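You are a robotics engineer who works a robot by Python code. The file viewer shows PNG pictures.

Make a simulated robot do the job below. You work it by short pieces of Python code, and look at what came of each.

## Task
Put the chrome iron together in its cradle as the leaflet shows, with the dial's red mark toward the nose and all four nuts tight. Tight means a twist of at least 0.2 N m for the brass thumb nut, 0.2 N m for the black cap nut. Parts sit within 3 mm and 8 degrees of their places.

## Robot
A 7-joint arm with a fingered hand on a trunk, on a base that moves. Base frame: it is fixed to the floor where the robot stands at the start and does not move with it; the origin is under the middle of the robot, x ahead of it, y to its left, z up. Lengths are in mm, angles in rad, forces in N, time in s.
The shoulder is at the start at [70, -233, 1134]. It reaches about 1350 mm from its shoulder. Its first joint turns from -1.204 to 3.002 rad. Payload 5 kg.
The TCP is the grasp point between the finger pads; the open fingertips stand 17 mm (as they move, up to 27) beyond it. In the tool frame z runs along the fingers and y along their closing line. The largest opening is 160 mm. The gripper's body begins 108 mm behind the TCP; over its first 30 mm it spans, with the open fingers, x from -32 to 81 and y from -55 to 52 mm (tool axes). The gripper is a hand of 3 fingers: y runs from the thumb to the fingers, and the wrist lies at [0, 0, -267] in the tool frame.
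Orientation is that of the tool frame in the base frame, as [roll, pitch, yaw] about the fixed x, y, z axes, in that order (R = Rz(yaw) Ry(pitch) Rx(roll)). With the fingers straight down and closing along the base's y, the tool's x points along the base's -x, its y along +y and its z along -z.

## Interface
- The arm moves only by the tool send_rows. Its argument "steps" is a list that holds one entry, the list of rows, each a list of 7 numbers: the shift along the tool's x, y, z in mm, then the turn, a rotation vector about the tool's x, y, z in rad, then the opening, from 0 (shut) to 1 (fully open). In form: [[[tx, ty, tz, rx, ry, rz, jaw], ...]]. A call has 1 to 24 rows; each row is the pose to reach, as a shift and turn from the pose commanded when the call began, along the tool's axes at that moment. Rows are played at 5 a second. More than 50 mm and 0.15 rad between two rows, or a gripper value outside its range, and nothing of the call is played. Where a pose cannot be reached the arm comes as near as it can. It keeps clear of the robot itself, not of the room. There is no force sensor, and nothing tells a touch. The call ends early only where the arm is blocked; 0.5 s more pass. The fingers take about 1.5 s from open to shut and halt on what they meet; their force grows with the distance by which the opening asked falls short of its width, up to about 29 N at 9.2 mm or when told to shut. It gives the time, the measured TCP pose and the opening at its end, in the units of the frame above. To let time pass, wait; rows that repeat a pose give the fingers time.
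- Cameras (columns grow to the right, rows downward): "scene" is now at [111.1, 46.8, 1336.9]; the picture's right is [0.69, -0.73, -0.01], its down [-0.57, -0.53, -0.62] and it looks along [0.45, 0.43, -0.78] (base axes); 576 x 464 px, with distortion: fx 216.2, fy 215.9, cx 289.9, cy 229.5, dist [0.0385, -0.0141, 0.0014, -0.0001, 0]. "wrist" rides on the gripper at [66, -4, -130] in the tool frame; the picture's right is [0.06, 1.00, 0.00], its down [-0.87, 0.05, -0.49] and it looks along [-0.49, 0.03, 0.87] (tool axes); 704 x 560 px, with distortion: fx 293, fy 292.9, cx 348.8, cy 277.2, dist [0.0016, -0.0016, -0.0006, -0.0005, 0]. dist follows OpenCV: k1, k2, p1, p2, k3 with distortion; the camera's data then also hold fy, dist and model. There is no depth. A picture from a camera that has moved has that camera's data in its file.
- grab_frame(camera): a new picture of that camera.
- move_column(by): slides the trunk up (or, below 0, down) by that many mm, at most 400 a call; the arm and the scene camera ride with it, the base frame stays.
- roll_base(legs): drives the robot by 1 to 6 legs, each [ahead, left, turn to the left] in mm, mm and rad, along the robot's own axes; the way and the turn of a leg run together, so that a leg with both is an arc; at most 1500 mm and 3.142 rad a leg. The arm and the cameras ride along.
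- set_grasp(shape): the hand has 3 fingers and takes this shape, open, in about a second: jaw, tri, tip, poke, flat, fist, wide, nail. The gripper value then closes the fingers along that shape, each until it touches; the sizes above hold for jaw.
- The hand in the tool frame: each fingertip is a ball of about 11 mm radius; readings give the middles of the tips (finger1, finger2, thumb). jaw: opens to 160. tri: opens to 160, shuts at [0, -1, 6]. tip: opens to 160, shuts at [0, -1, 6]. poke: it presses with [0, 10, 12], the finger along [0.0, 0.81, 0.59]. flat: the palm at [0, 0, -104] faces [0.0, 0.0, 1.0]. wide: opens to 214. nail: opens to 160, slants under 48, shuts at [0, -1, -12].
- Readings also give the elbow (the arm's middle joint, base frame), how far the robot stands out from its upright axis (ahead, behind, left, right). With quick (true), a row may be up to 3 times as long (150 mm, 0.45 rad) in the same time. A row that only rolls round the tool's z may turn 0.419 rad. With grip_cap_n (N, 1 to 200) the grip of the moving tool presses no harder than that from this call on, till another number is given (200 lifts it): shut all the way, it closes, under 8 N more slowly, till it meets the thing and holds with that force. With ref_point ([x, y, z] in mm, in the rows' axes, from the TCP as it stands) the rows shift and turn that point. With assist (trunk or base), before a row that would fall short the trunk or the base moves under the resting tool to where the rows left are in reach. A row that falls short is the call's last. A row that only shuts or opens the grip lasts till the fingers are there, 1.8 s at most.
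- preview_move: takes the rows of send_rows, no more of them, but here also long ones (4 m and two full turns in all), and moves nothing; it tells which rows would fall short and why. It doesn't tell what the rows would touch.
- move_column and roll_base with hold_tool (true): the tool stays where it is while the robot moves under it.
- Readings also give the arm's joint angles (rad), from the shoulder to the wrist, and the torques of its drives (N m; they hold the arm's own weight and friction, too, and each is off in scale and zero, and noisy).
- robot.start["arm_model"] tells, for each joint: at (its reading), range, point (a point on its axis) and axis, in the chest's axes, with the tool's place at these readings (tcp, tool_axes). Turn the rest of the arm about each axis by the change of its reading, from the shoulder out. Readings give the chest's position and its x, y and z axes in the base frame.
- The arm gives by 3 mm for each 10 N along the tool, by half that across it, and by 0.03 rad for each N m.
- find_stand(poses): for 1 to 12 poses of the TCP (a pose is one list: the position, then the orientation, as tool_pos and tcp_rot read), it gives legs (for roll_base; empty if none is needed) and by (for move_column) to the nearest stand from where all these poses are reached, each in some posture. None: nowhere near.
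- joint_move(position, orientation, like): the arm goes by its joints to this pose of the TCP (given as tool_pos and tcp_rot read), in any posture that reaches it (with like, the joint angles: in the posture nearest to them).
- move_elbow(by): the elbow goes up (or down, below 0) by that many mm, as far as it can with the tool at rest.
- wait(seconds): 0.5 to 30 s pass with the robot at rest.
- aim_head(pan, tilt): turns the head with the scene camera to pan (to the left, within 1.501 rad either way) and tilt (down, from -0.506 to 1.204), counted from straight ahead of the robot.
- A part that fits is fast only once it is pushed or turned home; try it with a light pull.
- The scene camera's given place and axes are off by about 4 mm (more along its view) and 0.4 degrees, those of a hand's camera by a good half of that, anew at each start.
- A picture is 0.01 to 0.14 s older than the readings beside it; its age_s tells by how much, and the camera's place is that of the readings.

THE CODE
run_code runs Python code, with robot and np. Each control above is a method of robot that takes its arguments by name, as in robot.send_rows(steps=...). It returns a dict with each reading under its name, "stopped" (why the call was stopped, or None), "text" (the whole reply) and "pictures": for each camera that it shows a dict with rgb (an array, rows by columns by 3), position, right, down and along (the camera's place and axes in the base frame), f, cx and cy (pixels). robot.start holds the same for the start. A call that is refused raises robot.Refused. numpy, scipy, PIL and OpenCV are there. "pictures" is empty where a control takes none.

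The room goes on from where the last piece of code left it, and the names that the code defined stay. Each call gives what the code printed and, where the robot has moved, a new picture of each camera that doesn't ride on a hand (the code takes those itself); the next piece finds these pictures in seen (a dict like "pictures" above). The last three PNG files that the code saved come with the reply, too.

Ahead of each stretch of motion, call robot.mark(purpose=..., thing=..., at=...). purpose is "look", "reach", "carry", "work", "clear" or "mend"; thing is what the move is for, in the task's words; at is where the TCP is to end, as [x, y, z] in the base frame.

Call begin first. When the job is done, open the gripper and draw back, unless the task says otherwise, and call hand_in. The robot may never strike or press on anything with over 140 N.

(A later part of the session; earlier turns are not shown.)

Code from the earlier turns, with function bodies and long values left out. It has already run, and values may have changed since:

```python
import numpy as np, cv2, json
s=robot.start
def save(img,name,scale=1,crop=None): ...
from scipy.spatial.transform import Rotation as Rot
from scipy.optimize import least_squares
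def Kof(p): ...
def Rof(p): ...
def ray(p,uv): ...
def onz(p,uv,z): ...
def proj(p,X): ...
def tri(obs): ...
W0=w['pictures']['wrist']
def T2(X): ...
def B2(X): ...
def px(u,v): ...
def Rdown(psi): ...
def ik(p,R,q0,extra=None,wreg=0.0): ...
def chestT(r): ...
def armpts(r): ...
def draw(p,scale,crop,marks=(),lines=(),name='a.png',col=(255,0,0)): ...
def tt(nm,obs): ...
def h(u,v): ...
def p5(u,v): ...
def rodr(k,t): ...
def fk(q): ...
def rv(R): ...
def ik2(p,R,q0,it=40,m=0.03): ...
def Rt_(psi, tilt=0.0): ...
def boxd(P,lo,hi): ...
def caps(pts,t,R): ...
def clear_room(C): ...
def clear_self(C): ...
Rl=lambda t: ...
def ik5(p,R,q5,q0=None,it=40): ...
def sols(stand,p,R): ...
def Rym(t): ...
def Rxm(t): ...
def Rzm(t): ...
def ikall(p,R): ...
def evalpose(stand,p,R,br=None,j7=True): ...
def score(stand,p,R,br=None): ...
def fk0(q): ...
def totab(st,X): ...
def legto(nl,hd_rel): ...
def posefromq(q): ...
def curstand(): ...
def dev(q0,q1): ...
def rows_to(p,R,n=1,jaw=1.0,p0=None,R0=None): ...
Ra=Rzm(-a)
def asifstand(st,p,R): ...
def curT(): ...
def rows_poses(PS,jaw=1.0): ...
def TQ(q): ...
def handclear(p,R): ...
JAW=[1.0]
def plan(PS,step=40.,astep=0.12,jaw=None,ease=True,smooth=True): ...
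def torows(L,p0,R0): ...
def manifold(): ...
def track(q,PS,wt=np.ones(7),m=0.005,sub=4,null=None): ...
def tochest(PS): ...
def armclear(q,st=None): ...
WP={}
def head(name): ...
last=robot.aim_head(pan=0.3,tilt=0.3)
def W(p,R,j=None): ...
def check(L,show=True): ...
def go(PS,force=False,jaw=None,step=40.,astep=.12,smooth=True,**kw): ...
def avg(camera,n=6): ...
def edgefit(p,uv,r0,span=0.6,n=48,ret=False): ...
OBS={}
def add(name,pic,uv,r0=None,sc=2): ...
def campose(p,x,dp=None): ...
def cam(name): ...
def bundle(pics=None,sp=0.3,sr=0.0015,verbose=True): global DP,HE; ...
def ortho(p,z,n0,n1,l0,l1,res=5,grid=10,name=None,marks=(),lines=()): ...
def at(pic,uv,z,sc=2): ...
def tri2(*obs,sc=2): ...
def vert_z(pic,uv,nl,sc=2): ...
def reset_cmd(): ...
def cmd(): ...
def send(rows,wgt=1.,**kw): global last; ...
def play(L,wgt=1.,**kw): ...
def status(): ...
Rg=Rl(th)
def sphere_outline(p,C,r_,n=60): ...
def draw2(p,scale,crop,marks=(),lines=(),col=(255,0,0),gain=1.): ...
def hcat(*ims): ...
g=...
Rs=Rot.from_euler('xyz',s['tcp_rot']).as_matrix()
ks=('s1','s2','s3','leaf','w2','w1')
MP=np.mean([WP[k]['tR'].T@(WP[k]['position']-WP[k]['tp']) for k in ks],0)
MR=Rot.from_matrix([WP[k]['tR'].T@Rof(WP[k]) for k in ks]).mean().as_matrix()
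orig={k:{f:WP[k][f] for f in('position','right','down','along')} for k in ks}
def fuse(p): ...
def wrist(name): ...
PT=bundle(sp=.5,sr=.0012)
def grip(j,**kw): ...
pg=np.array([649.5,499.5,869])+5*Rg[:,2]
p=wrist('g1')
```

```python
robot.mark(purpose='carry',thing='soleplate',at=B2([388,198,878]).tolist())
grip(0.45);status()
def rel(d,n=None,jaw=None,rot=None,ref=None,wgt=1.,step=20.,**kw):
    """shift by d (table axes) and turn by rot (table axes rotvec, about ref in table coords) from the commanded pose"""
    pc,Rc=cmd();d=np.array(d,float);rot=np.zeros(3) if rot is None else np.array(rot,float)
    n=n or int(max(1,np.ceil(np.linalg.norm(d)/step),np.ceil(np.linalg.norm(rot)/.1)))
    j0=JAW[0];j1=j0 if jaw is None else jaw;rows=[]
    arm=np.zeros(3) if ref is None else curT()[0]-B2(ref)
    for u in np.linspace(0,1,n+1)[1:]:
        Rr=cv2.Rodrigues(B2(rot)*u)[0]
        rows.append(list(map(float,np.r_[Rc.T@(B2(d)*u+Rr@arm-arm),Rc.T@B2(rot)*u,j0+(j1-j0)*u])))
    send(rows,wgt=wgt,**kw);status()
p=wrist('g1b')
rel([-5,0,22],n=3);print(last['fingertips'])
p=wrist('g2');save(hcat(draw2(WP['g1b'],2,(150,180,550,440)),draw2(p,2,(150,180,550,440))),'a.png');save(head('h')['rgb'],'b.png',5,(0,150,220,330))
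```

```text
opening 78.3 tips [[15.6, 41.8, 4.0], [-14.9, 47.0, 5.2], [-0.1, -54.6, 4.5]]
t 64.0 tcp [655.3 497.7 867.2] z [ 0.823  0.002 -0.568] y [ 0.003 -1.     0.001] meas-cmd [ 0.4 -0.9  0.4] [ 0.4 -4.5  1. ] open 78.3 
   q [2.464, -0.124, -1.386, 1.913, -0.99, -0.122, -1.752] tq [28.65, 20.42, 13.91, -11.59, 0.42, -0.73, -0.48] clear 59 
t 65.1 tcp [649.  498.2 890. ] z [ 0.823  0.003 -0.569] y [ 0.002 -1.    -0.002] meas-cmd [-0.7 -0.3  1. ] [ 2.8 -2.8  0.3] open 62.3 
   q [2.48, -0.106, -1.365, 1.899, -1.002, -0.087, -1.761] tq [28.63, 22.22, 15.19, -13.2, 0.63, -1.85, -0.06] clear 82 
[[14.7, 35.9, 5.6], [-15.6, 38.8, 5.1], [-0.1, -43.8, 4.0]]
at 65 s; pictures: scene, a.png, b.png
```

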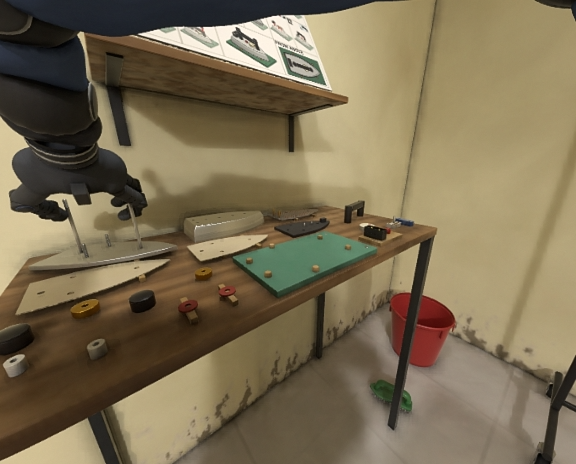

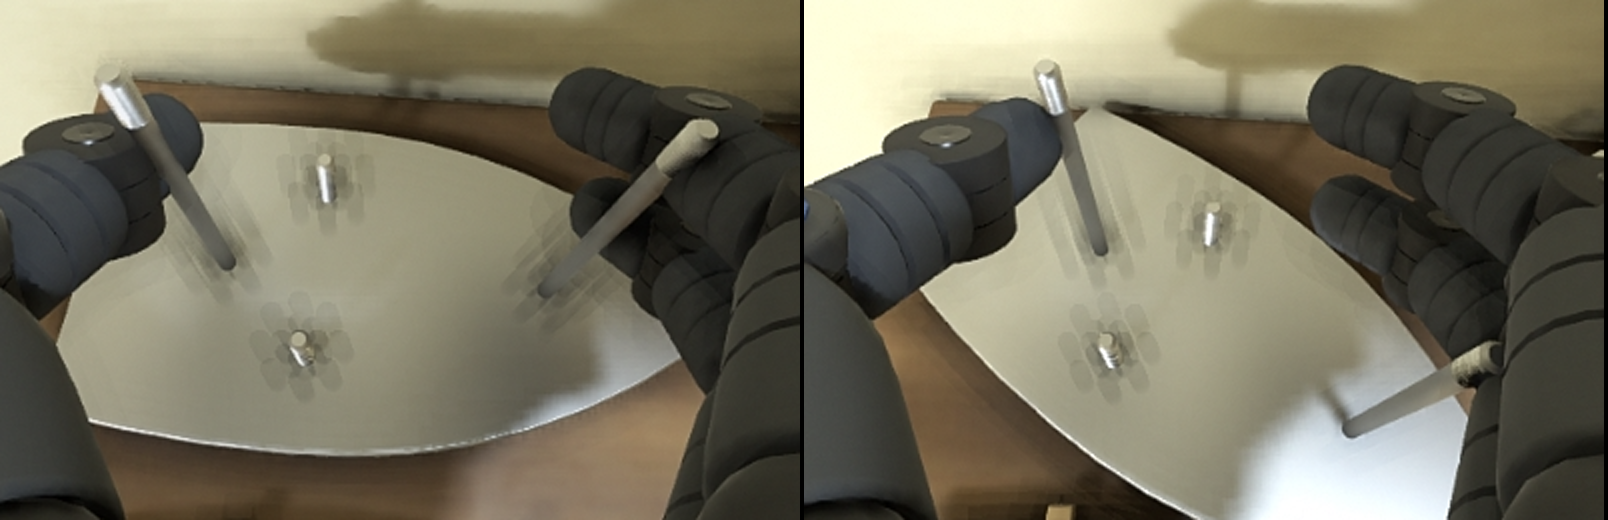

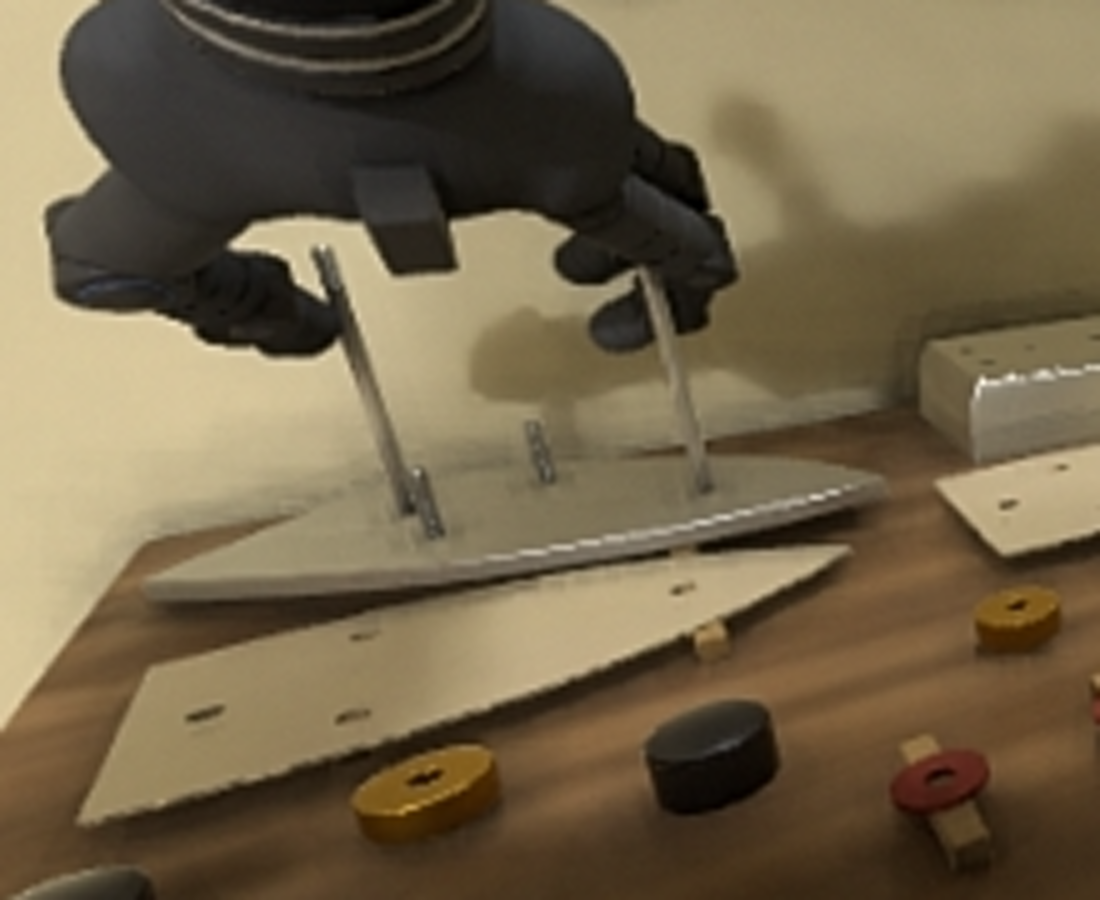

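```python
save(WP['g2']['rgb'],'a.png',2)
def pnp(p,model,uvs,sc=2,x0=None,prior=None):
    if isinstance(p,str):p=cam(p)
    model=np.array(model,float);uvs=(np.array(uvs,float)+.5)/sc-.5
    def f(x):
        r=(proj(p,B2(model@cv2.Rodrigues(x[3:])[0].T+x[:3]))-uvs).ravel()
        return r if prior is None else np.r_[r,prior(x)]
    o=least_squares(f,x0);return o.x,np.abs(o.fun).max()
SM=np.array([[0,0,102],[0,-106.5,102],[28,-30,26],[-28,-30,26],[0,0,0],[0,-106.5,0]])
x,e=pnp('s3',SM,[(499,344),(908,370),(638,439),(624,569),(562,528),(818,543)],x0=np.r_[650,552,806,0,0,0]);print(x,e)
x,e=pnp('g1b',SM,[(300+111,360+73),(300+707,360+130),(300+324,360+160),(300+299,360+340),(300+228,360+262),(300+546,360+289)],x0=np.r_[650,552,806,0,0,0]);print(x,e)
x,e=pnp('g2',SM[[0,2,3,4,5]],[(300+1047-804,360+67),(300+1213-804,360+208),(300+1108-804,360+343),(300+1101-804,360+249),(300+1352-804,360+430)],x0=np.r_[650,552,826,0,0,-.5]);print(x,e)
Rs_=cv2.Rodrigues(x[3:])[0];print('corners',[(x[:3]+Rs_@np.array(v)).round(0) for v in [(50,47,-7),(-50,47,-7),(0,-172,-7),(56,-30,-7),(-56,-30,-7)]])
tp,tR=curT()
for v in [(0,0,20),(0,0,40),(0,0,60),(0,0,80),(0,0,102),(0,-106.5,40),(0,-106.5,60),(0,-106.5,80),(0,-106.5,102)]: print(v,(tR.T@(B2(x[:3]+Rs_@np.array(v))-tp)).round(1))
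```

```text
[647.788 553.695 807.105   0.     -0.002   0.004] 0.36065982718531586
[645.209 550.35  807.526   0.006  -0.004  -0.027] 0.7336032834112416
[651.206 531.172 813.282  -0.022   0.035  -0.579] 0.6253434496086356
corners [array([718., 543., 803.]), array([635., 598., 806.]), array([557., 387., 812.]), array([681., 475., 806.]), array([588., 537., 809.])]
(0, 0, 20) [-45.  -33.1  34.8]
(0, 0, 40) [-28.1 -33.4  24.1]
(0, 0, 60) [-11.2 -33.6  13.4]
(0, 0, 80) [  5.7 -33.9   2.7]
(0, 0, 102) [ 24.3 -34.2  -9.1]
(0, -106.5, 40) [-58.4  55.6 -25.9]
(0, -106.5, 60) [-41.5  55.4 -36.6]
(0, -106.5, 80) [-24.6  55.1 -47.3]
(0, -106.5, 102) [ -6.1  54.8 -59.1]
at 65 s; pictures: a.png
```

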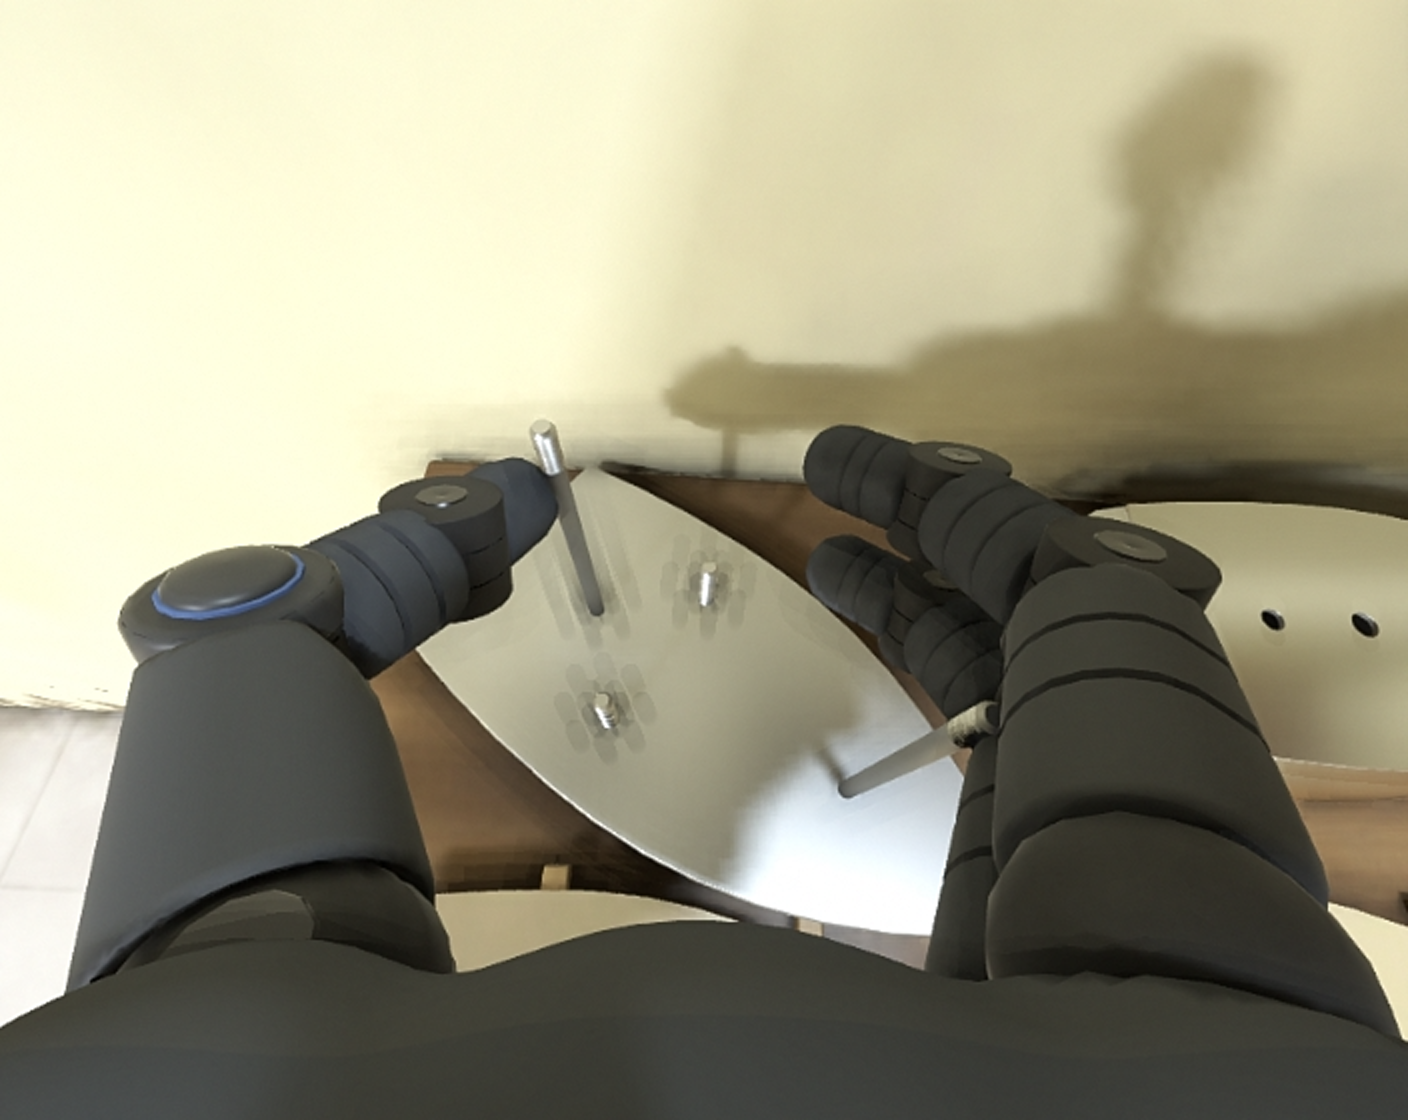

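```python
st=curstand();print(st)
def Ry_(yaw,t): return Rt_(-np.pi/2+yaw,t)
def feas(p,R,st_=None):
    Q,m,cr,cs,E=evalpose(st_ or curstand(),p,R,0)
    if len(Q)==0: return 'none'
    sc=np.minimum(m,np.minimum(cr/50,cs/100));i=sc.argmax();return f'n{len(Q)} best {sc[i]:.2f} q{Q[i].round(2)} room {cr[i]:.0f} self {cs[i]:.0f}'
for th in (1.2,1.35,1.5):
    for p,yaw in [((622,487,885),-.58),((570,520,895),-.58),((384,198,885),0)]:
        tx=robot.preview_move(steps=[rows_poses([W(p,Ry_(yaw,th))])])['text'].split('\n')[0][:100]
        print(th,p,feas(p,Ry_(yaw,th)),tx)
```

```text
(np.float64(4.719466846016132), np.float64(560.3276689872537), np.float64(-0.976274861215202), np.float64(721.3))
1.2 (622, 487, 885) n3 best -0.09 q[ 2.74 -0.34 -1.37  1.87 -1.46 -0.16 -1.1 ] room 82 self -9 would fall short: row 1 (row 1: the arm would meet the robot's body; short by 6.0 mm and 0.122 rad; 
1.2 (570, 520, 895) n1 best -0.20 q[ 2.85 -0.31 -1.32  1.94 -1.45 -0.06 -1.02] room 100 self -20 would fall short: row 1 (row 1: the arm would meet the robot's body; short by 8.0 mm and 0.07 rad; t
1.2 (384, 198, 885) none every row is in reach
1.35 (622, 487, 885) n1 best -0.33 q[ 2.85 -0.38 -1.44  1.93 -1.44 -0.25 -0.97] room 46 self -33 would fall short: row 1 (row 1: the arm would meet the robot's body; short by 12.0 mm and 0.279 rad;
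1.35 (570, 520, 895) none would fall short: row 1 (row 1: the arm would meet the robot's body; short by 30.0 mm and 0.244 rad;
1.35 (384, 198, 885) none would fall short: row 1 (row 1: joint 4 at its end (1 is at the shoulder); short by 33.0 mm and 0.03
1.5 (622, 487, 885) none would fall short: row 1 (row 1: the arm would meet the robot's body; short by 14.0 mm and 0.384 rad;
1.5 (570, 520, 895) none would fall short: row 1 (row 1: the arm would meet the robot's body; short by 33.0 mm and 0.314 rad;
1.5 (384, 198, 885) none would fall short: row 1 (row 1: joint 4 at its end (1 is at the shoulder); short by 87.0 mm and 0.10
at 65 s; pictures: scene
```

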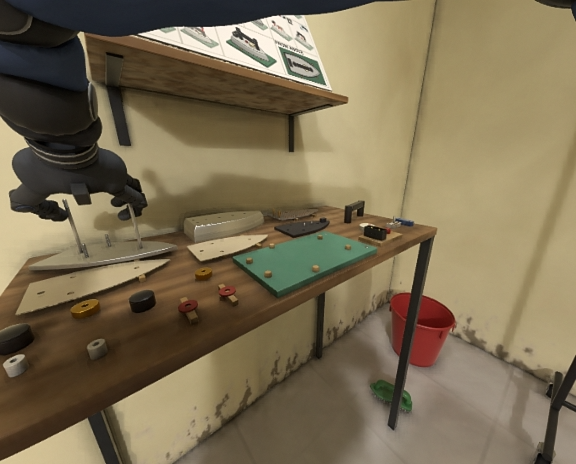

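```python
def pv1(*PS): return robot.preview_move(steps=[rows_poses([W(*x) for x in PS])])['text'].split('\n')[0][:110]
for th in (.8,.9,1.0):
  for yaw in (-.58,-.45):
    R=Ry_(yaw,th);c=np.array([622,487,884.]);print(th,yaw,feas(c+52*R[:,2],R),pv1((c-20*R[:,2],R),(c+52*R[:,2],R),(c+52*R[:,2]+[-30,0,45],R)))
R=Rl(.9);print(feas(np.array([384,198,890])+52*R[:,2],R))
p=cam('g2')
for nm,uv in [('thumb knuckle cap',(228,583)),('thumb dip',(440,496)),('f1 knuckle',(1130,545)),('f1 dip',(958,455))]:
    d=p['tR'].T@ray(p,(np.array(uv)+.5)/2-.5)[0];o=p['tR'].T@(p['position']-p['tp'])
    print(nm,[(o+d*(xx-o[0])/d[0]).round(0) for xx in ((13,17) if 'thumb' in nm else (26,30))])
```

```text
0.8 -0.58 n7 best 0.08 q[ 2.6  -0.32 -1.41  1.68 -1.36  0.14 -1.36] room 108 self 15 would fall short: row 2, 3 (row 2: the arm would meet the robot's body; short by 47.0 mm and 0.0 rad; another 
0.8 -0.45 n10 best 0.14 q[ 2.65 -0.26 -1.47  1.74 -1.18  0.16 -1.41] room 97 self 19 every row is in reach
0.9 -0.58 n6 best 0.08 q[ 2.63 -0.32 -1.42  1.72 -1.36  0.05 -1.31] room 117 self 11 would fall short: row 2, 3 (row 2: the arm would meet the robot's body; short by 60.0 mm and 0.0 rad; another 
0.9 -0.45 n9 best 0.14 q[ 2.68 -0.26 -1.48  1.79 -1.17  0.06 -1.36] room 116 self 15 would fall short: row 2 (row 2: the arm would meet the robot's body; short by 11.0 mm and 0.0 rad; another pos
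1.0 -0.58 n5 best 0.07 q[ 2.65 -0.33 -1.43  1.76 -1.37 -0.04 -1.26] room 100 self 7 would fall short: row 2, 3 (row 2: the arm would meet the robot's body; short by 69.0 mm and 0.0 rad; another 
1.0 -0.45 n7 best 0.13 q[ 2.63 -0.28 -1.44  1.82 -1.26 -0.08 -1.34] room 100 self 19 would fall short: row 2 (row 2: the arm would meet the robot's body; short by 11.0 mm and 0.0 rad; another pos
n5 best 0.22 q[ 2.09  0.54 -1.15  2.29 -1.21  0.05 -2.09] room 152 self 152
thumb knuckle cap [array([ 13., -71., -58.]), array([ 17., -66., -64.])]
thumb dip [array([ 13., -53., -23.]), array([ 17., -49., -31.])]
f1 knuckle [array([ 26.,  66., -53.]), array([ 30.,  59., -61.])]
f1 dip [array([ 26.,  54., -15.]), array([ 30.,  48., -27.])]
at 65 s; pictures: scene
```

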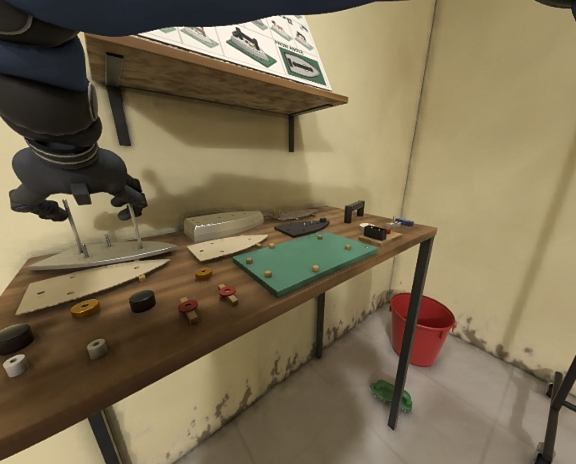

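```python
for th in (.5,.6,.7):
    R=Ry_(-.5,th);c=np.array([622,487,885.]);print(th,feas(c,R),pv1((c-60*R[:,2],R),(c,R),(c+[-30,0,45],R)))
robot.mark(purpose='mend',thing='soleplate',at=B2([585,505,945]).tolist())
rel([0,0,-4],n=1)
grip(0.85)
p=wrist('g3');save(p['rgb'],'a.png',2)
```

```text
0.5 n11 best 0.13 q[ 2.65 -0.27 -1.41  1.54 -1.31  0.52 -1.57] room 54 self 17 every row is in reach
0.6 n10 best 0.15 q[ 2.69 -0.25 -1.43  1.62 -1.25  0.44 -1.49] room 70 self 15 every row is in reach
0.7 n9 best 0.16 q[ 2.69 -0.25 -1.41  1.68 -1.26  0.33 -1.44] room 88 self 16 every row is in reach
t 65.8 tcp [647.  496.8 886.8] z [ 0.821  0.003 -0.57 ] y [ 0.003 -1.    -0.001] meas-cmd [-2.4 -1.6  1.6] [ 1.9 -0.6  1.4] open 57.8 
   q [2.477, -0.108, -1.365, 1.902, -1.002, -0.087, -1.761] tq [27.8, 19.07, 12.78, -13.14, 0.87, -1.46, -0.06] clear 79 
opening 135.9 tips [[15.1, 78.4, 7.2], [-14.5, 78.3, 6.1], [-0.6, -80.1, 4.5]]
at 68 s; pictures: scene, a.png
```

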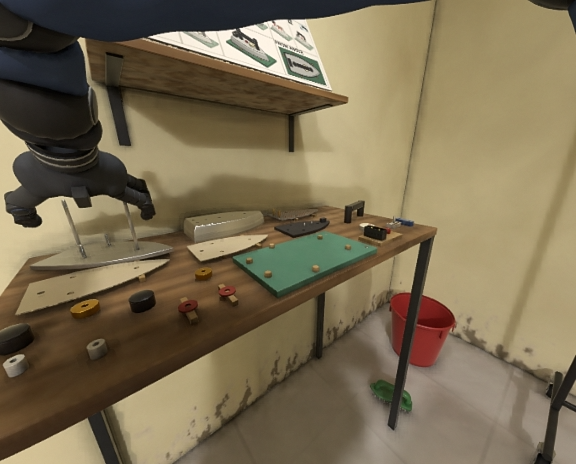

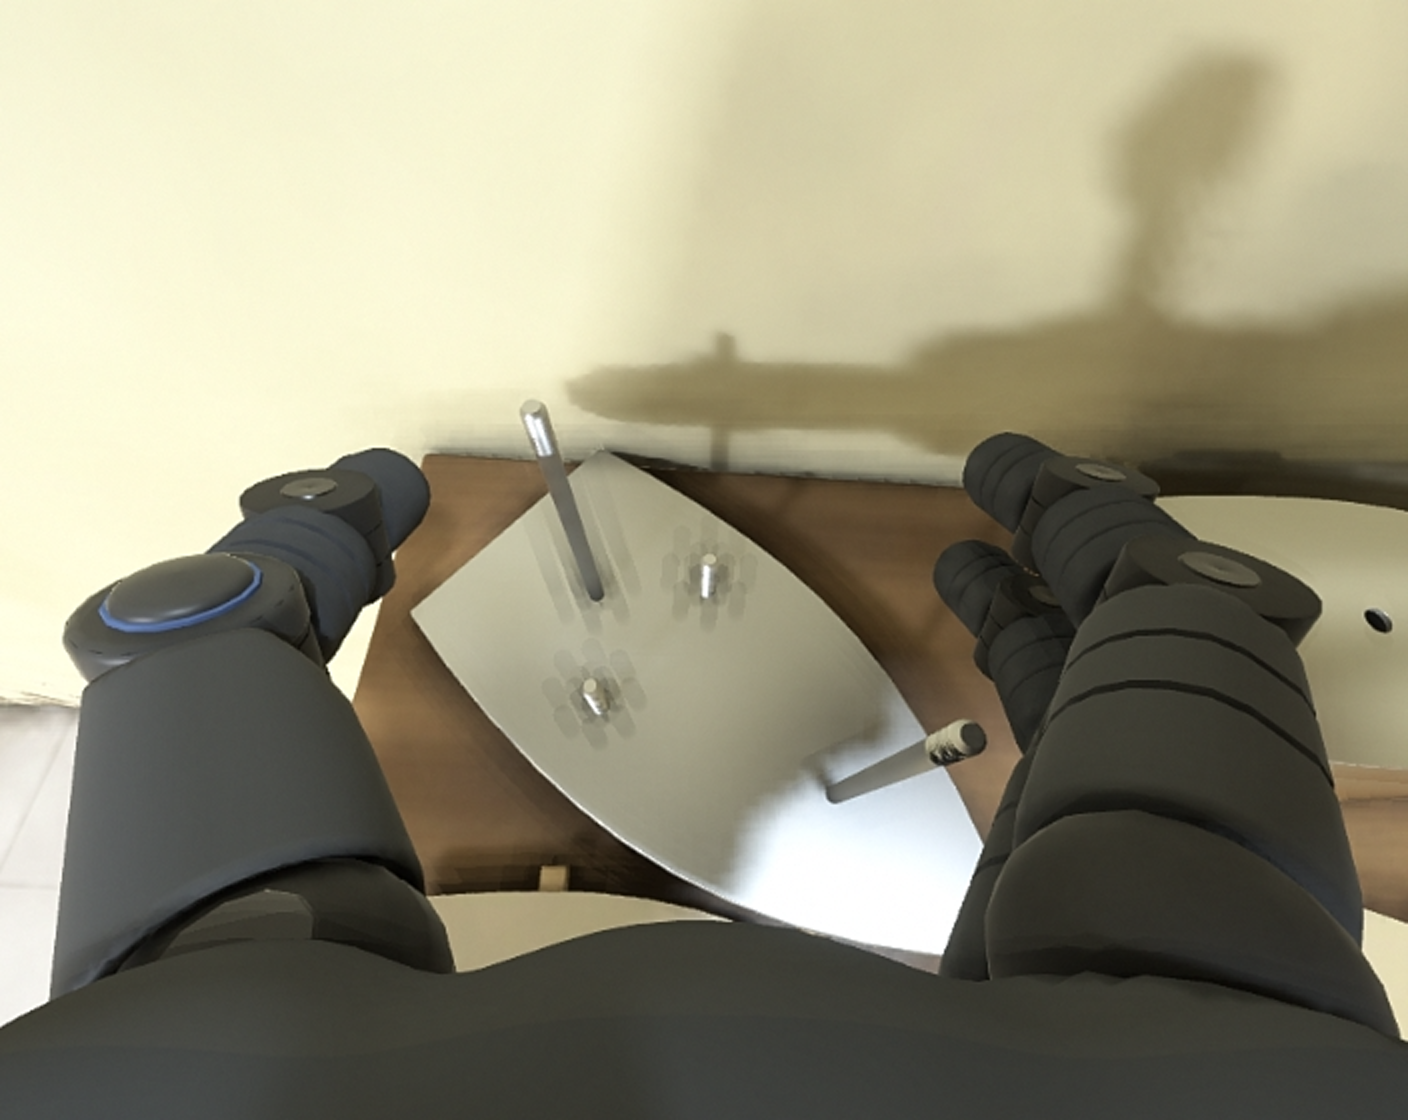

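```python
SM2=np.vstack([SM,[[50,47.3,0],[-50,47.3,0]]])
x,e=pnp('g3',SM2,[(532,407),(973,738),(709,559),(591,686),(596,595),(833,795),(602,449),(411,613)],x0=x);print(x,e);XS=x
Rs_=cv2.Rodrigues(x[3:])[0];print('corners',[(x[:3]+Rs_@np.array(v)).round(0) for v in [(50,47,-7),(-50,47,-7),(0,-172,-7),(56,-30,-7),(-56,-30,-7)]])
sA=x[:3]+Rs_@[0,0,76];sB=x[:3]+Rs_@[0,-106.5,76];print(sA,sB)
Rg=Ry_(-.5,.62);c=(sA+sB)/2
p0=T2(curT()[0]);z0=Ra.T@curT()[1][:,2]
go([W(p0-35*z0+[0,0,12],Ry_(-.15,.88),.95),W(c-62*Rg[:,2],Rg,1.)])
last=robot.set_grasp(shape='tip');JAW[0]=1.;print(last['text'])
p=wrist('g4');save(p['rgb'],'a.png',2)
```

```text
[656.787 531.777 809.14   -0.05    0.015  -0.666] 1.568676215723059
corners [array([725., 537., 800.]), array([646., 599., 800.]), array([550., 396., 811.]), array([682., 473., 804.]), array([594., 543., 804.])]
[659.088 534.914 885.04 ] [593.355 451.298 890.489]
rows 7 err 0.0 clear min 61 end 61 q end [ 2.71 -0.26 -1.32  1.55 -1.39  0.46 -1.55] | every row is in reach
t 69.4 tcp [595.  509.7 936.8] z [ 0.508 -0.273 -0.817] y [-0.475 -0.88  -0.002] meas-cmd [ 0.6 -0.4 -1.5] [4.4 2.6 3.8] open 159.5 
   q [2.773, -0.234, -1.384, 1.58, -1.281, 0.518, -1.51] tq [17.42, 31.83, 8.76, -13.99, -0.23, -1.25, -0.13] clear 61 
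clock: 70.3
tool_pos: [373.8, 688.4, 936.9]
tcp_rot: [-3.14, -0.617, -0.133]
opening: 159.5
shape: tip
fingertips: [[15.0, 89.7, 6.0], [-15.5, 90.5, 6.0], [0.6, -92.5, 4.6]]
joint angles: [2.773, -0.234, -1.382, 1.58, -1.281, 0.517, -1.51]
joint torques: [17.37, 31.66, 9.77, -13.86, -0.2, -1.15, -0.09]
elbow: [-26.2, 324.4, 1228.9]
trunk travel left (down, up): [-112.0, 828.0]
robot x, y, heading: [-197.1, 528.1, -0.611]
stands out: [447.0, 280.0, 563.0, 316.0]
chest position: [-196.3, 524.9, 722.4]
chest axes: [[0.8189, -0.574, -0.0019], [0.574, 0.8189, -0.0001], [0.0017, -0.001, 1.0]]
head pan, tilt: [0.3, 0.3]
at 70 s; pictures: scene, a.png
```

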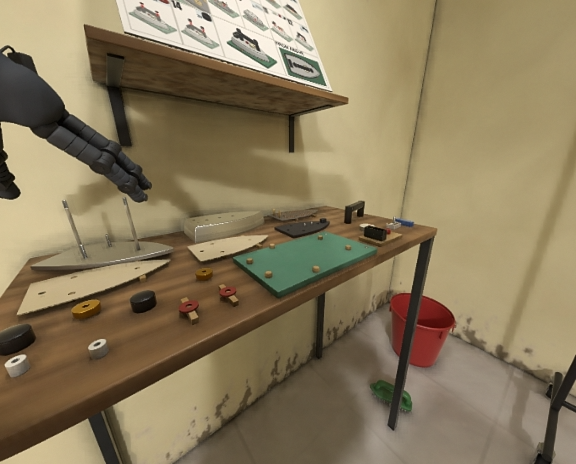

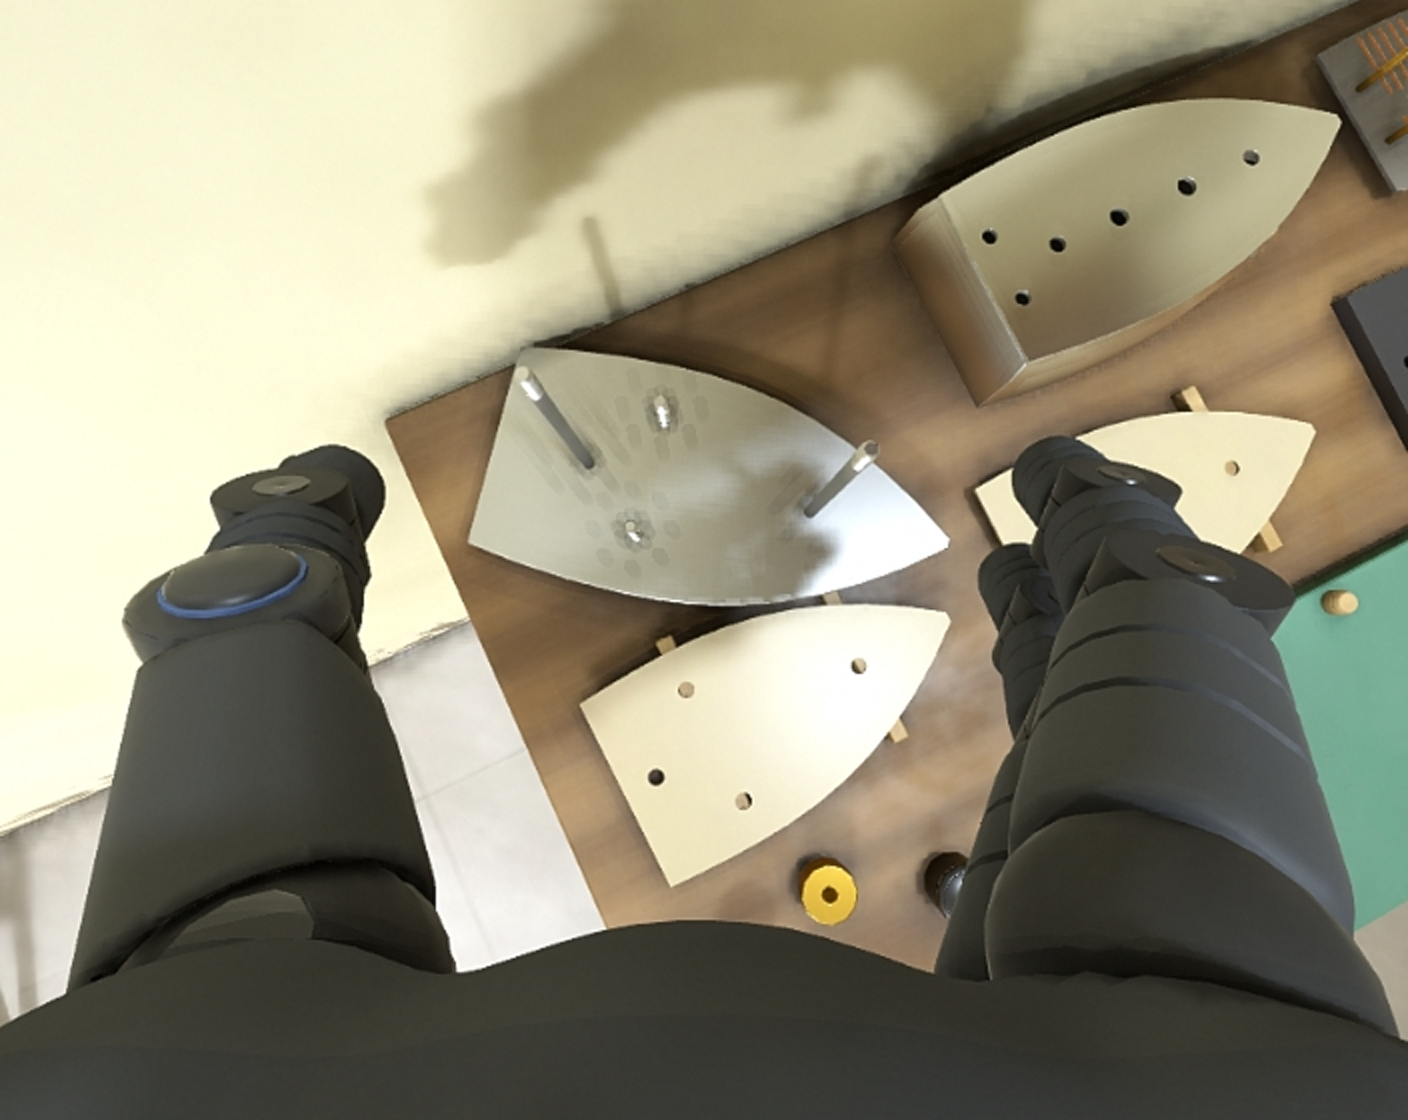

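```python
for nm,u,r0 in [('m1_r',(656,777),4),('m1_a',(686,690),4),('m1_b',(743,801),4),('m1_f',(858,665),3.8),('cv_p1',(989,236),3.6),('cv_p2',(1022,298),3.8),('cv_r',(1057,244),3.8),('cv_lamp',(1119,217),4.4),('cv_dial',(1187,186),4.4),('cv_f',(1251,157),3.8),('m2_f',(1232,468),3.7),('nut1',(829,894),3.8)]: add(nm,'g4',u,r0)
PT=bundle(sp=.5,sr=.0012)
for k in PT: print(k,PT[k].round(1))
x,e=pnp('g4',np.vstack([SM2,[[0,-172.5,0]]])[[0,1,3,4,5,7,8]],[(523,374),(871,449),(631,527),(591,464),(809,511),(469,541),(949,544)],x0=XS);print(x,e)
grip(0.88)
```

```text
HE [ 1.03  1.98 -1.92] [-0.217  0.063 -0.29 ] sd [1.45 0.89 1.27] [0.117 0.071 0.089]
g4 rms px 0.20 dp [-0.05 -0.2   0.27] [0.2 0.3 0.5] []
leaf rms px 0.15 dp [-0.09 -0.13 -0.04] [-0.3  0.4 -0.2] []
s1 rms px 0.14 dp [0.01 0.16 0.25] [-0.4 -0.6  0.2] []
s2 rms px 0.16 dp [-0.15  0.5  -0.01] [0.6 0.2 0.2] []
s3 rms px 0.19 dp [ 0.22 -0.23 -0.5 ] [ 0.4  0.3 -0.6] []
w2 rms px 0.23 dp [ 0.07 -0.05 -0.02] [-0.3 -0.3  0. ] []
cv_p1 [669.  323.3 836.3]
cv_p2 [636.9 323.2 836.1]
cv_r [652.7 296.2 836.4]
cv_lamp [652.9 263.2 836.3]
cv_dial [652.7 226.1 836.4]
cv_f [653.  189.9 836.5]
m2_r [523.1 351.7 807.6]
m2_a [551.3 321.8 807.8]
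m1_f [517.3 457.2 808.3]
pp_r [530.6 129.2 806.8]
pp_a [557.   98.2 807.6]
m2_b [495.1 321.5 808.3]
m2_f [523.2 245.7 808.3]
el_r [655.3  50.  809.5]
el_b [627.   20.3 808.9]
el_f [654.1 -56.2 808.4]
scr1 [438.6  83.4 810.3]
scr2 [328.3  83.2 810.1]
m1_r [512.6 563.2 808.2]
m1_a [541.9 534.4 808.7]
m1_b [485.9 532.  808.3]
nut1 [433.6 514.8 810.6]
[657.253 530.266 806.556  -0.052   0.017  -0.668] 1.0360028062713127
opening 138.6 tips [[14.2, 79.5, 6.0], [-14.9, 79.9, 7.3], [0.2, -81.4, 4.3]]
at 72 s; pictures: scene
```

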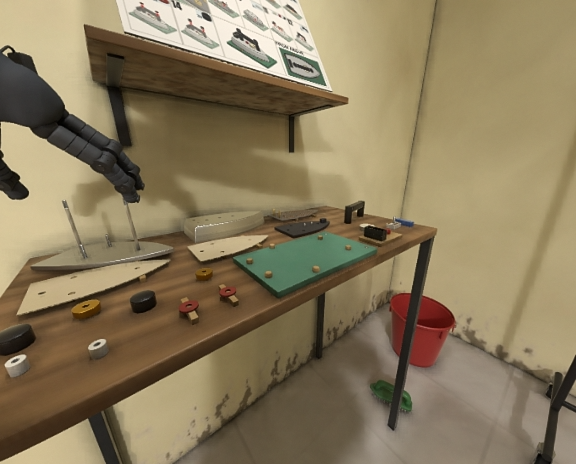

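```python
def posTF(T,F,th,xf=-15.):
    """hand pose (table axes) that puts thumb ball at T and the finger ball (x=xf) at F, leaning by th about the line T-F"""
    T=np.array(T,float);F=np.array(F,float);D=np.linalg.norm(F-T);y0=np.sqrt(D*D-xf*xf-1.5**2)/2
    Tt=np.array([0,-y0-.85,4.6]);Ft=np.array([xf,y0-.85,6.1])
    def fr(e,z):
        e=e/np.linalg.norm(e);z=z-e*(z@e);z/=np.linalg.norm(z);return np.c_[np.cross(e,z),e,z]
    R=fr(F-T,np.array([0,0,-1.]))@Rot.from_rotvec([0,th,0]).as_matrix()@fr(Ft-Tt,np.array([0,0,1.])).T
    return T-R@Tt,R,2*y0-22
XS=(x+XS)/2;Rs_=cv2.Rodrigues(XS[3:])[0]
pg,Rg,op=posTF(XS[:3]+Rs_@[0,14,76],XS[:3]+Rs_@[0,-120.5,76],.62);print(pg,Rg,op)
print(feas(pg,Rg),pv1((pg-25*Rg[:,2],Rg),(pg,Rg),(pg+[-30,0,45],Rg)))
robot.mark(purpose='mend',thing='soleplate',at=B2(pg).tolist())
go([W(pg-18*Rg[:,2],Rg,.83),W(pg,Rg,.8)],step=25)
p=wrist('g5');save(p['rgb'],'a.png',2)
```

```text
[629.204 490.972 895.265] [[ 0.724 -0.545  0.423]
 [-0.39  -0.829 -0.402]
 [ 0.57   0.126 -0.812]] 111.6525345812791
n6 best -0.12 q[ 2.74 -0.36 -1.42  1.47 -1.42  0.48 -1.6 ] room 103 self -12 would fall short: row 1, 2, 3 (row 1: the arm would meet the robot's body; short by 17.0 mm and 0.07 rad; the 
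rows 4 err 0.0 clear min 66 end 88 q end [ 2.81 -0.36 -1.48  1.48 -1.33  0.55 -1.57] | would fall short: row 2, 3, 4 (row 2: the arm would meet the robot's body; short by 17.0 mm and 0.07 rad; no clear posture reaches the last pose from here; it does with the base 71.0 mm ahead and 71.0 to the left; it does with the tool turned by [0.209, -0.035, 0.157] rad about the base axes; with assist the robot looks for a place from which the rows are in reach)
NOT PLAYED
at 72 s; pictures: scene, a.png
```

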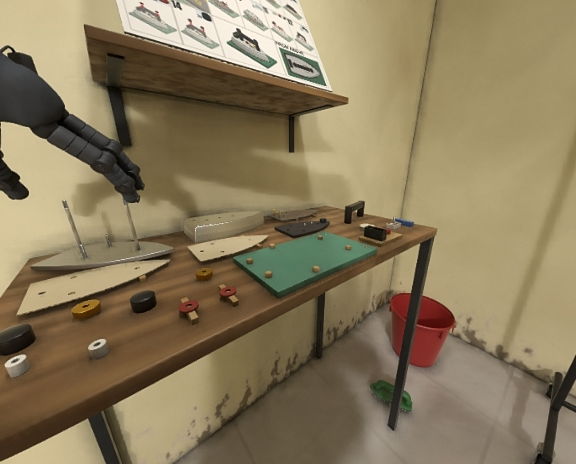

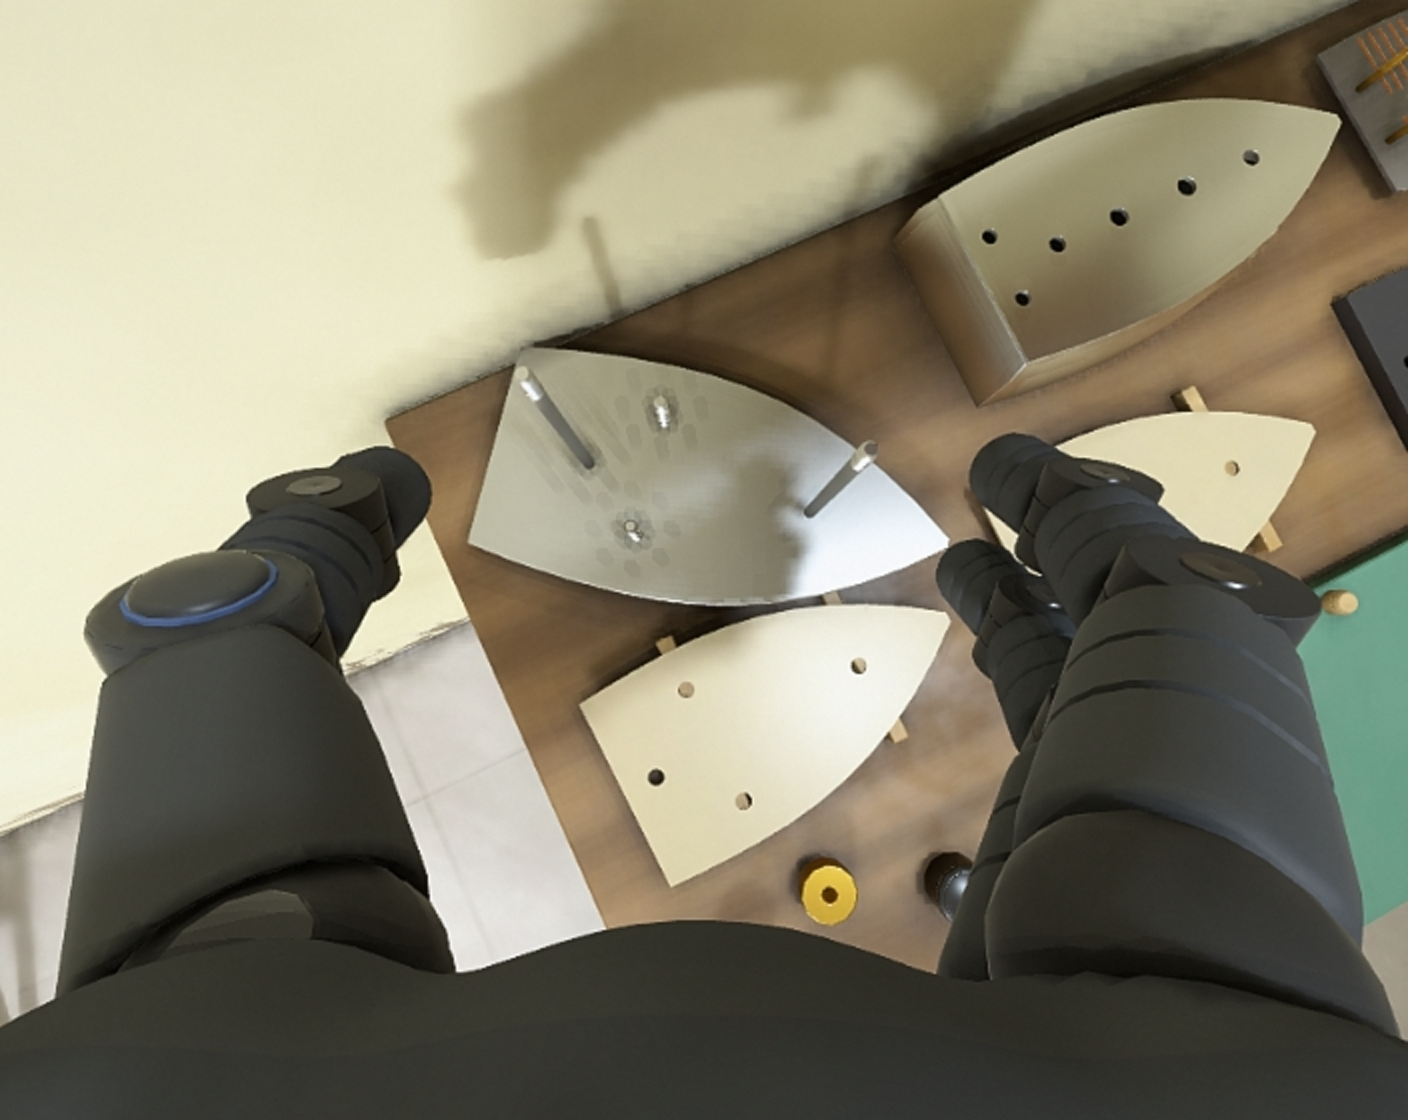

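```python
for th in (.5,.6,.7):
  for hT,hF in ((82,70),(84,66),(85,60)):
    pg,Rg,op=posTF(XS[:3]+Rs_@[0,14,hT],XS[:3]+Rs_@[0,-120.5,hF],th)
    print(th,hT,hF,Rg[:,1].round(3),feas(pg,Rg),pv1((pg-25*Rg[:,2],Rg),(pg,Rg),(pg+[-10,-10,25],Rg)))
```

```text
0.5 82 70 [-0.543 -0.839  0.027] n10 best 0.04 q[ 2.65 -0.33 -1.38  1.45 -1.43  0.52 -1.6 ] room 69 self 6 would fall short: row 1, 2, 3 (row 1: the arm would meet the robot's body; short by 12.0 mm and 0.052 rad; no 
0.5 84 66 [-0.544 -0.839 -0.017] n10 best 0.08 q[ 2.64 -0.3  -1.39  1.48 -1.38  0.51 -1.54] room 61 self 13 would fall short: row 2 (row 2: the arm would meet the robot's body; short by 25.0 mm and 0.0 rad; another pos
0.5 85 60 [-0.543 -0.837 -0.068] n12 best 0.13 q[ 2.65 -0.27 -1.42  1.54 -1.28  0.52 -1.47] room 52 self 17 every row is in reach
0.6 82 70 [-0.549 -0.835  0.036] n8 best 0.02 q[ 2.7  -0.32 -1.41  1.52 -1.37  0.46 -1.52] room 85 self 2 would fall short: row 1, 2 (row 1: the arm would meet the robot's body; short by 22.0 mm and 0.07 rad; another
0.6 84 66 [-0.55  -0.835 -0.009] n9 best 0.07 q[ 2.69 -0.29 -1.41  1.55 -1.32  0.45 -1.47] room 78 self 7 would fall short: row 2 (row 2: the arm would meet the robot's body; short by 14.0 mm and 0.0 rad; another pos
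0.6 85 60 [-0.549 -0.834 -0.06 ] n10 best 0.14 q[ 2.67 -0.27 -1.41  1.59 -1.29  0.42 -1.41] room 71 self 15 every row is in reach
0.7 82 70 [-0.555 -0.831  0.044] n6 best 0.01 q[ 2.7  -0.32 -1.38  1.57 -1.39  0.35 -1.47] room 103 self 1 would fall short: row 1, 2 (row 1: the arm would meet the robot's body; short by 18.0 mm and 0.07 rad; another
0.7 84 66 [-0.556 -0.831 -0.001] n7 best 0.05 q[ 2.7  -0.29 -1.4   1.6  -1.34  0.35 -1.41] room 98 self 5 would fall short: row 2 (row 2: the arm would meet the robot's body; short by 8.0 mm and 0.0 rad; another post
0.7 85 60 [-0.556 -0.83  -0.052] n8 best 0.12 q[ 2.69 -0.27 -1.39  1.64 -1.31  0.32 -1.36] room 92 self 12 every row is in reach
at 72 s; pictures: scene
```

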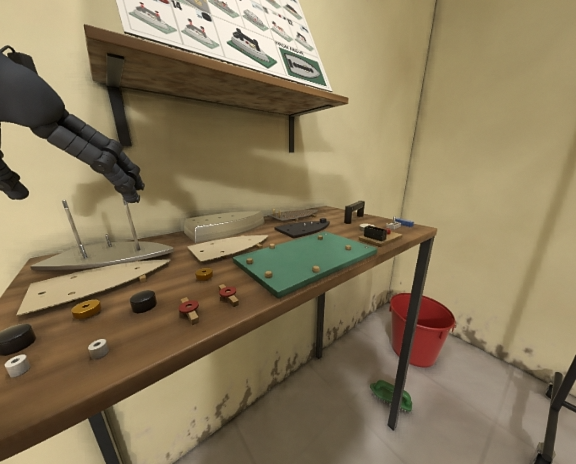

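```python
pg,Rg,op=posTF(XS[:3]+Rs_@[0,14,78],XS[:3]+Rs_@[0,-120.5,74],.62)
poses={'soleG':(pg,Rg),'soleP':((388,198,895),Rl(.62)),'m1':((513,515,817),Rdown(np.pi)),'m1l':((515,495,817),Rl(.1)),'elem':((660,-10,822),Rl(.5)),'cover':((657,235,830),Rl(.55)),'coverP':((384,190,965),Rl(.55)),
'm2':((524,280,818),Rl(.14)),'pp':((530,60,818),Rl(.14)),'plateP':((384,190,935),Rl(.14)),'nut':((384,220,840),Rdown(np.pi/2)),'cap':((384,145,935),Rdown(np.pi/2)),'cap2':((384,251,935),Rdown(np.pi/2)),'bead':((372,555,815),Rdown(0)),'capG':((415,560,815),Rdown(0)),'blue':((380,-185,815),Rdown(np.pi/2)),'plug':((360,12,830),Rdown(np.pi/2)),'handle':((505,-122,850),Rdown(0))}
print(list(poses))
for stn in [(4,560,-.976),(4,600,-.9),(4,560,-.85),(4,630,-.976),(4,620,-.88)]:
  for z in (722,780):
    print(stn,z,np.array([score(stn+(z,),*poses[k],0)[0] for k in poses]).round(2).tolist())
```

```text
['soleG', 'soleP', 'm1', 'm1l', 'elem', 'cover', 'coverP', 'm2', 'pp', 'plateP', 'nut', 'cap', 'cap2', 'bead', 'capG', 'blue', 'plug', 'handle']
(4, 560, -0.976) 722 [-0.06, 0.37, 0.18, 0.25, 0.21, 0.3, 0.33, 0.22, 0.15, 0.23, 0.29, 0.16, 0.15, 0.31, 0.27, 0.15, 0.29, -0.46]
(4, 560, -0.976) 780 [0.01, 0.29, 0.17, 0.23, 0.15, 0.25, 0.4, 0.22, 0.15, 0.29, 0.35, 0.24, 0.23, 0.3, 0.25, 0.2, 0.34, -0.22]
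(4, 600, -0.9) 722 [0.11, 0.36, 0.26, 0.33, 0.18, 0.29, 0.33, 0.22, 0.15, 0.2, 0.26, 0.14, 0.15, 0.35, 0.33, 0.09, 0.25, -0.92]
(4, 600, -0.9) 780 [0.13, 0.28, 0.25, 0.31, 0.12, 0.25, 0.34, 0.22, 0.14, 0.28, 0.32, 0.21, 0.23, 0.38, 0.33, 0.15, 0.3, -0.43]
(4, 560, -0.85) 722 [0.06, 0.33, 0.25, 0.31, 0.16, 0.28, 0.29, 0.22, 0.15, 0.19, 0.26, 0.12, 0.14, 0.33, 0.32, 0.1, 0.25, -0.53]
(4, 560, -0.85) 780 [0.1, 0.23, 0.24, 0.3, 0.11, 0.23, 0.34, 0.22, 0.15, 0.26, 0.32, 0.2, 0.22, 0.35, 0.31, 0.15, 0.3, -0.3]
(4, 630, -0.976) 722 [0.12, 0.43, 0.24, 0.31, 0.19, 0.3, 0.36, 0.22, 0.15, 0.21, 0.28, 0.16, 0.16, 0.35, 0.33, 0.07, 0.27, -1.0]
(4, 630, -0.976) 780 [0.13, 0.35, 0.23, 0.29, 0.15, 0.27, 0.39, 0.22, 0.14, 0.29, 0.36, 0.24, 0.24, 0.37, 0.33, 0.14, 0.3, -0.71]
(4, 620, -0.88) 722 [0.14, 0.38, 0.29, 0.36, 0.16, 0.29, 0.31, 0.22, 0.14, 0.2, 0.26, 0.15, 0.14, 0.33, 0.35, 0.05, 0.23, -1.0]
(4, 620, -0.88) 780 [0.17, 0.3, 0.29, 0.35, 0.11, 0.24, 0.38, 0.22, 0.14, 0.25, 0.34, 0.22, 0.22, 0.4, 0.37, 0.12, 0.28, -0.58]
at 72 s; pictures: none, as the robot has not moved
```

```python
robot.mark(purpose='mend',thing='soleplate',at=last['tool_pos'])
last=robot.roll_base(legs=[legto((4,603),-0.91)],hold_tool=True);reset_cmd();status();print(curstand())
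p=wrist('g6')
def reproj_add(pic,names,r0=4,show=True):
    p=cam(pic);out=[]
    for nm in names:
        uv=proj(p,B2(PT[nm]));rr=(4.4 if nm in('cv_lamp','cv_dial') else 3.7)*293/((B2(PT[nm])-p['position'])@p['along'])
        c,r_,e=edgefit(p,uv,rr,ret=True);out.append((nm,(c-uv).round(1).tolist(),round(e,2)));OBS[nm][pic]=c
    if show:print(out)
reproj_add('g6',['m1_r','m1_a','m1_b','m1_f','cv_p1','cv_p2','cv_r','cv_lamp','cv_dial','cv_f','m2_f','nut1'])
PT=bundle(sp=.5,sr=.0012)
print(feas(pg,Rg),pv1((pg-25*Rg[:,2],Rg),(pg,Rg),(pg+[-10,-10,25],Rg)))
def smarks(x,M): return B2(np.array(M)@cv2.Rodrigues(x[3:])[0].T+x[:3])
save(draw2(cam('g6'),4,(220,160,490,320),marks=smarks(XS,np.vstack([SM2,[[0,-172.5,0]]]))),'a.png')
```

```text
t 73.2 tcp [594.9 509.4 936.6] z [ 0.51  -0.276 -0.814] y [-0.478 -0.878 -0.002] meas-cmd [0. 0. 0.] [0. 0. 0.] open 140.1 
   q [2.726, -0.162, -1.442, 1.628, -1.299, 0.492, -1.52] tq [23.05, 26.43, 9.97, -13.89, -0.27, -1.06, -0.2] clear 62 
(np.float64(4.030169217529249), np.float64(599.986272956372), np.float64(-0.9111648878558389), np.float64(721.0))
[('m1_r', [0.2, -0.9], np.float64(0.07)), ('m1_a', [0.3, -0.7], np.float64(0.05)), ('m1_b', [0.1, -0.7], np.float64(0.05)), ('m1_f', [0.2, -0.6], np.float64(0.07)), ('cv_p1', [-0.1, -0.3], np.float64(0.09)), ('cv_p2', [-0.1, -0.2], np.float64(0.08)), ('cv_r', [0.2, -0.8], np.float64(0.07)), ('cv_lamp', [0.4, -0.7], np.float64(0.12)), ('cv_dial', [0.0, -0.4], np.float64(0.15)), ('cv_f', [0.0, -0.6], np.float64(0.05)), ('m2_f', [-0.1, -0.4], np.float64(0.05)), ('nut1', [-0.0, -1.0], np.float64(0.07))]
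HE [ 1.33  2.05 -1.75] [-0.246  0.062 -0.289] sd [1.3  0.82 1.25] [0.115 0.069 0.088]
g4 rms px 0.20 dp [ 0.06 -0.25  0.13] [ 0.1 -0.1  0.5] []
g6 rms px 0.15 dp [-0.14  0.05  0.18] [ 0.3  0.6 -0.1] []
leaf rms px 0.15 dp [-0.08 -0.13 -0.03] [-0.3  0.3 -0.2] []
s1 rms px 0.13 dp [0.02 0.18 0.25] [-0.4 -0.7  0.2] []
s2 rms px 0.18 dp [-0.12  0.5  -0.05] [0.6 0.1 0.2] []
s3 rms px 0.19 dp [ 0.2  -0.26 -0.54] [ 0.2  0.3 -0.7] []
w2 rms px 0.23 dp [ 0.07 -0.05  0.02] [-0.3 -0.4  0. ] []
n7 best 0.08 q[ 2.74 -0.26 -1.54  1.56 -1.33  0.5  -1.54] room 98 self 8 every row is in reach
at 73 s; pictures: scene, a.png
```

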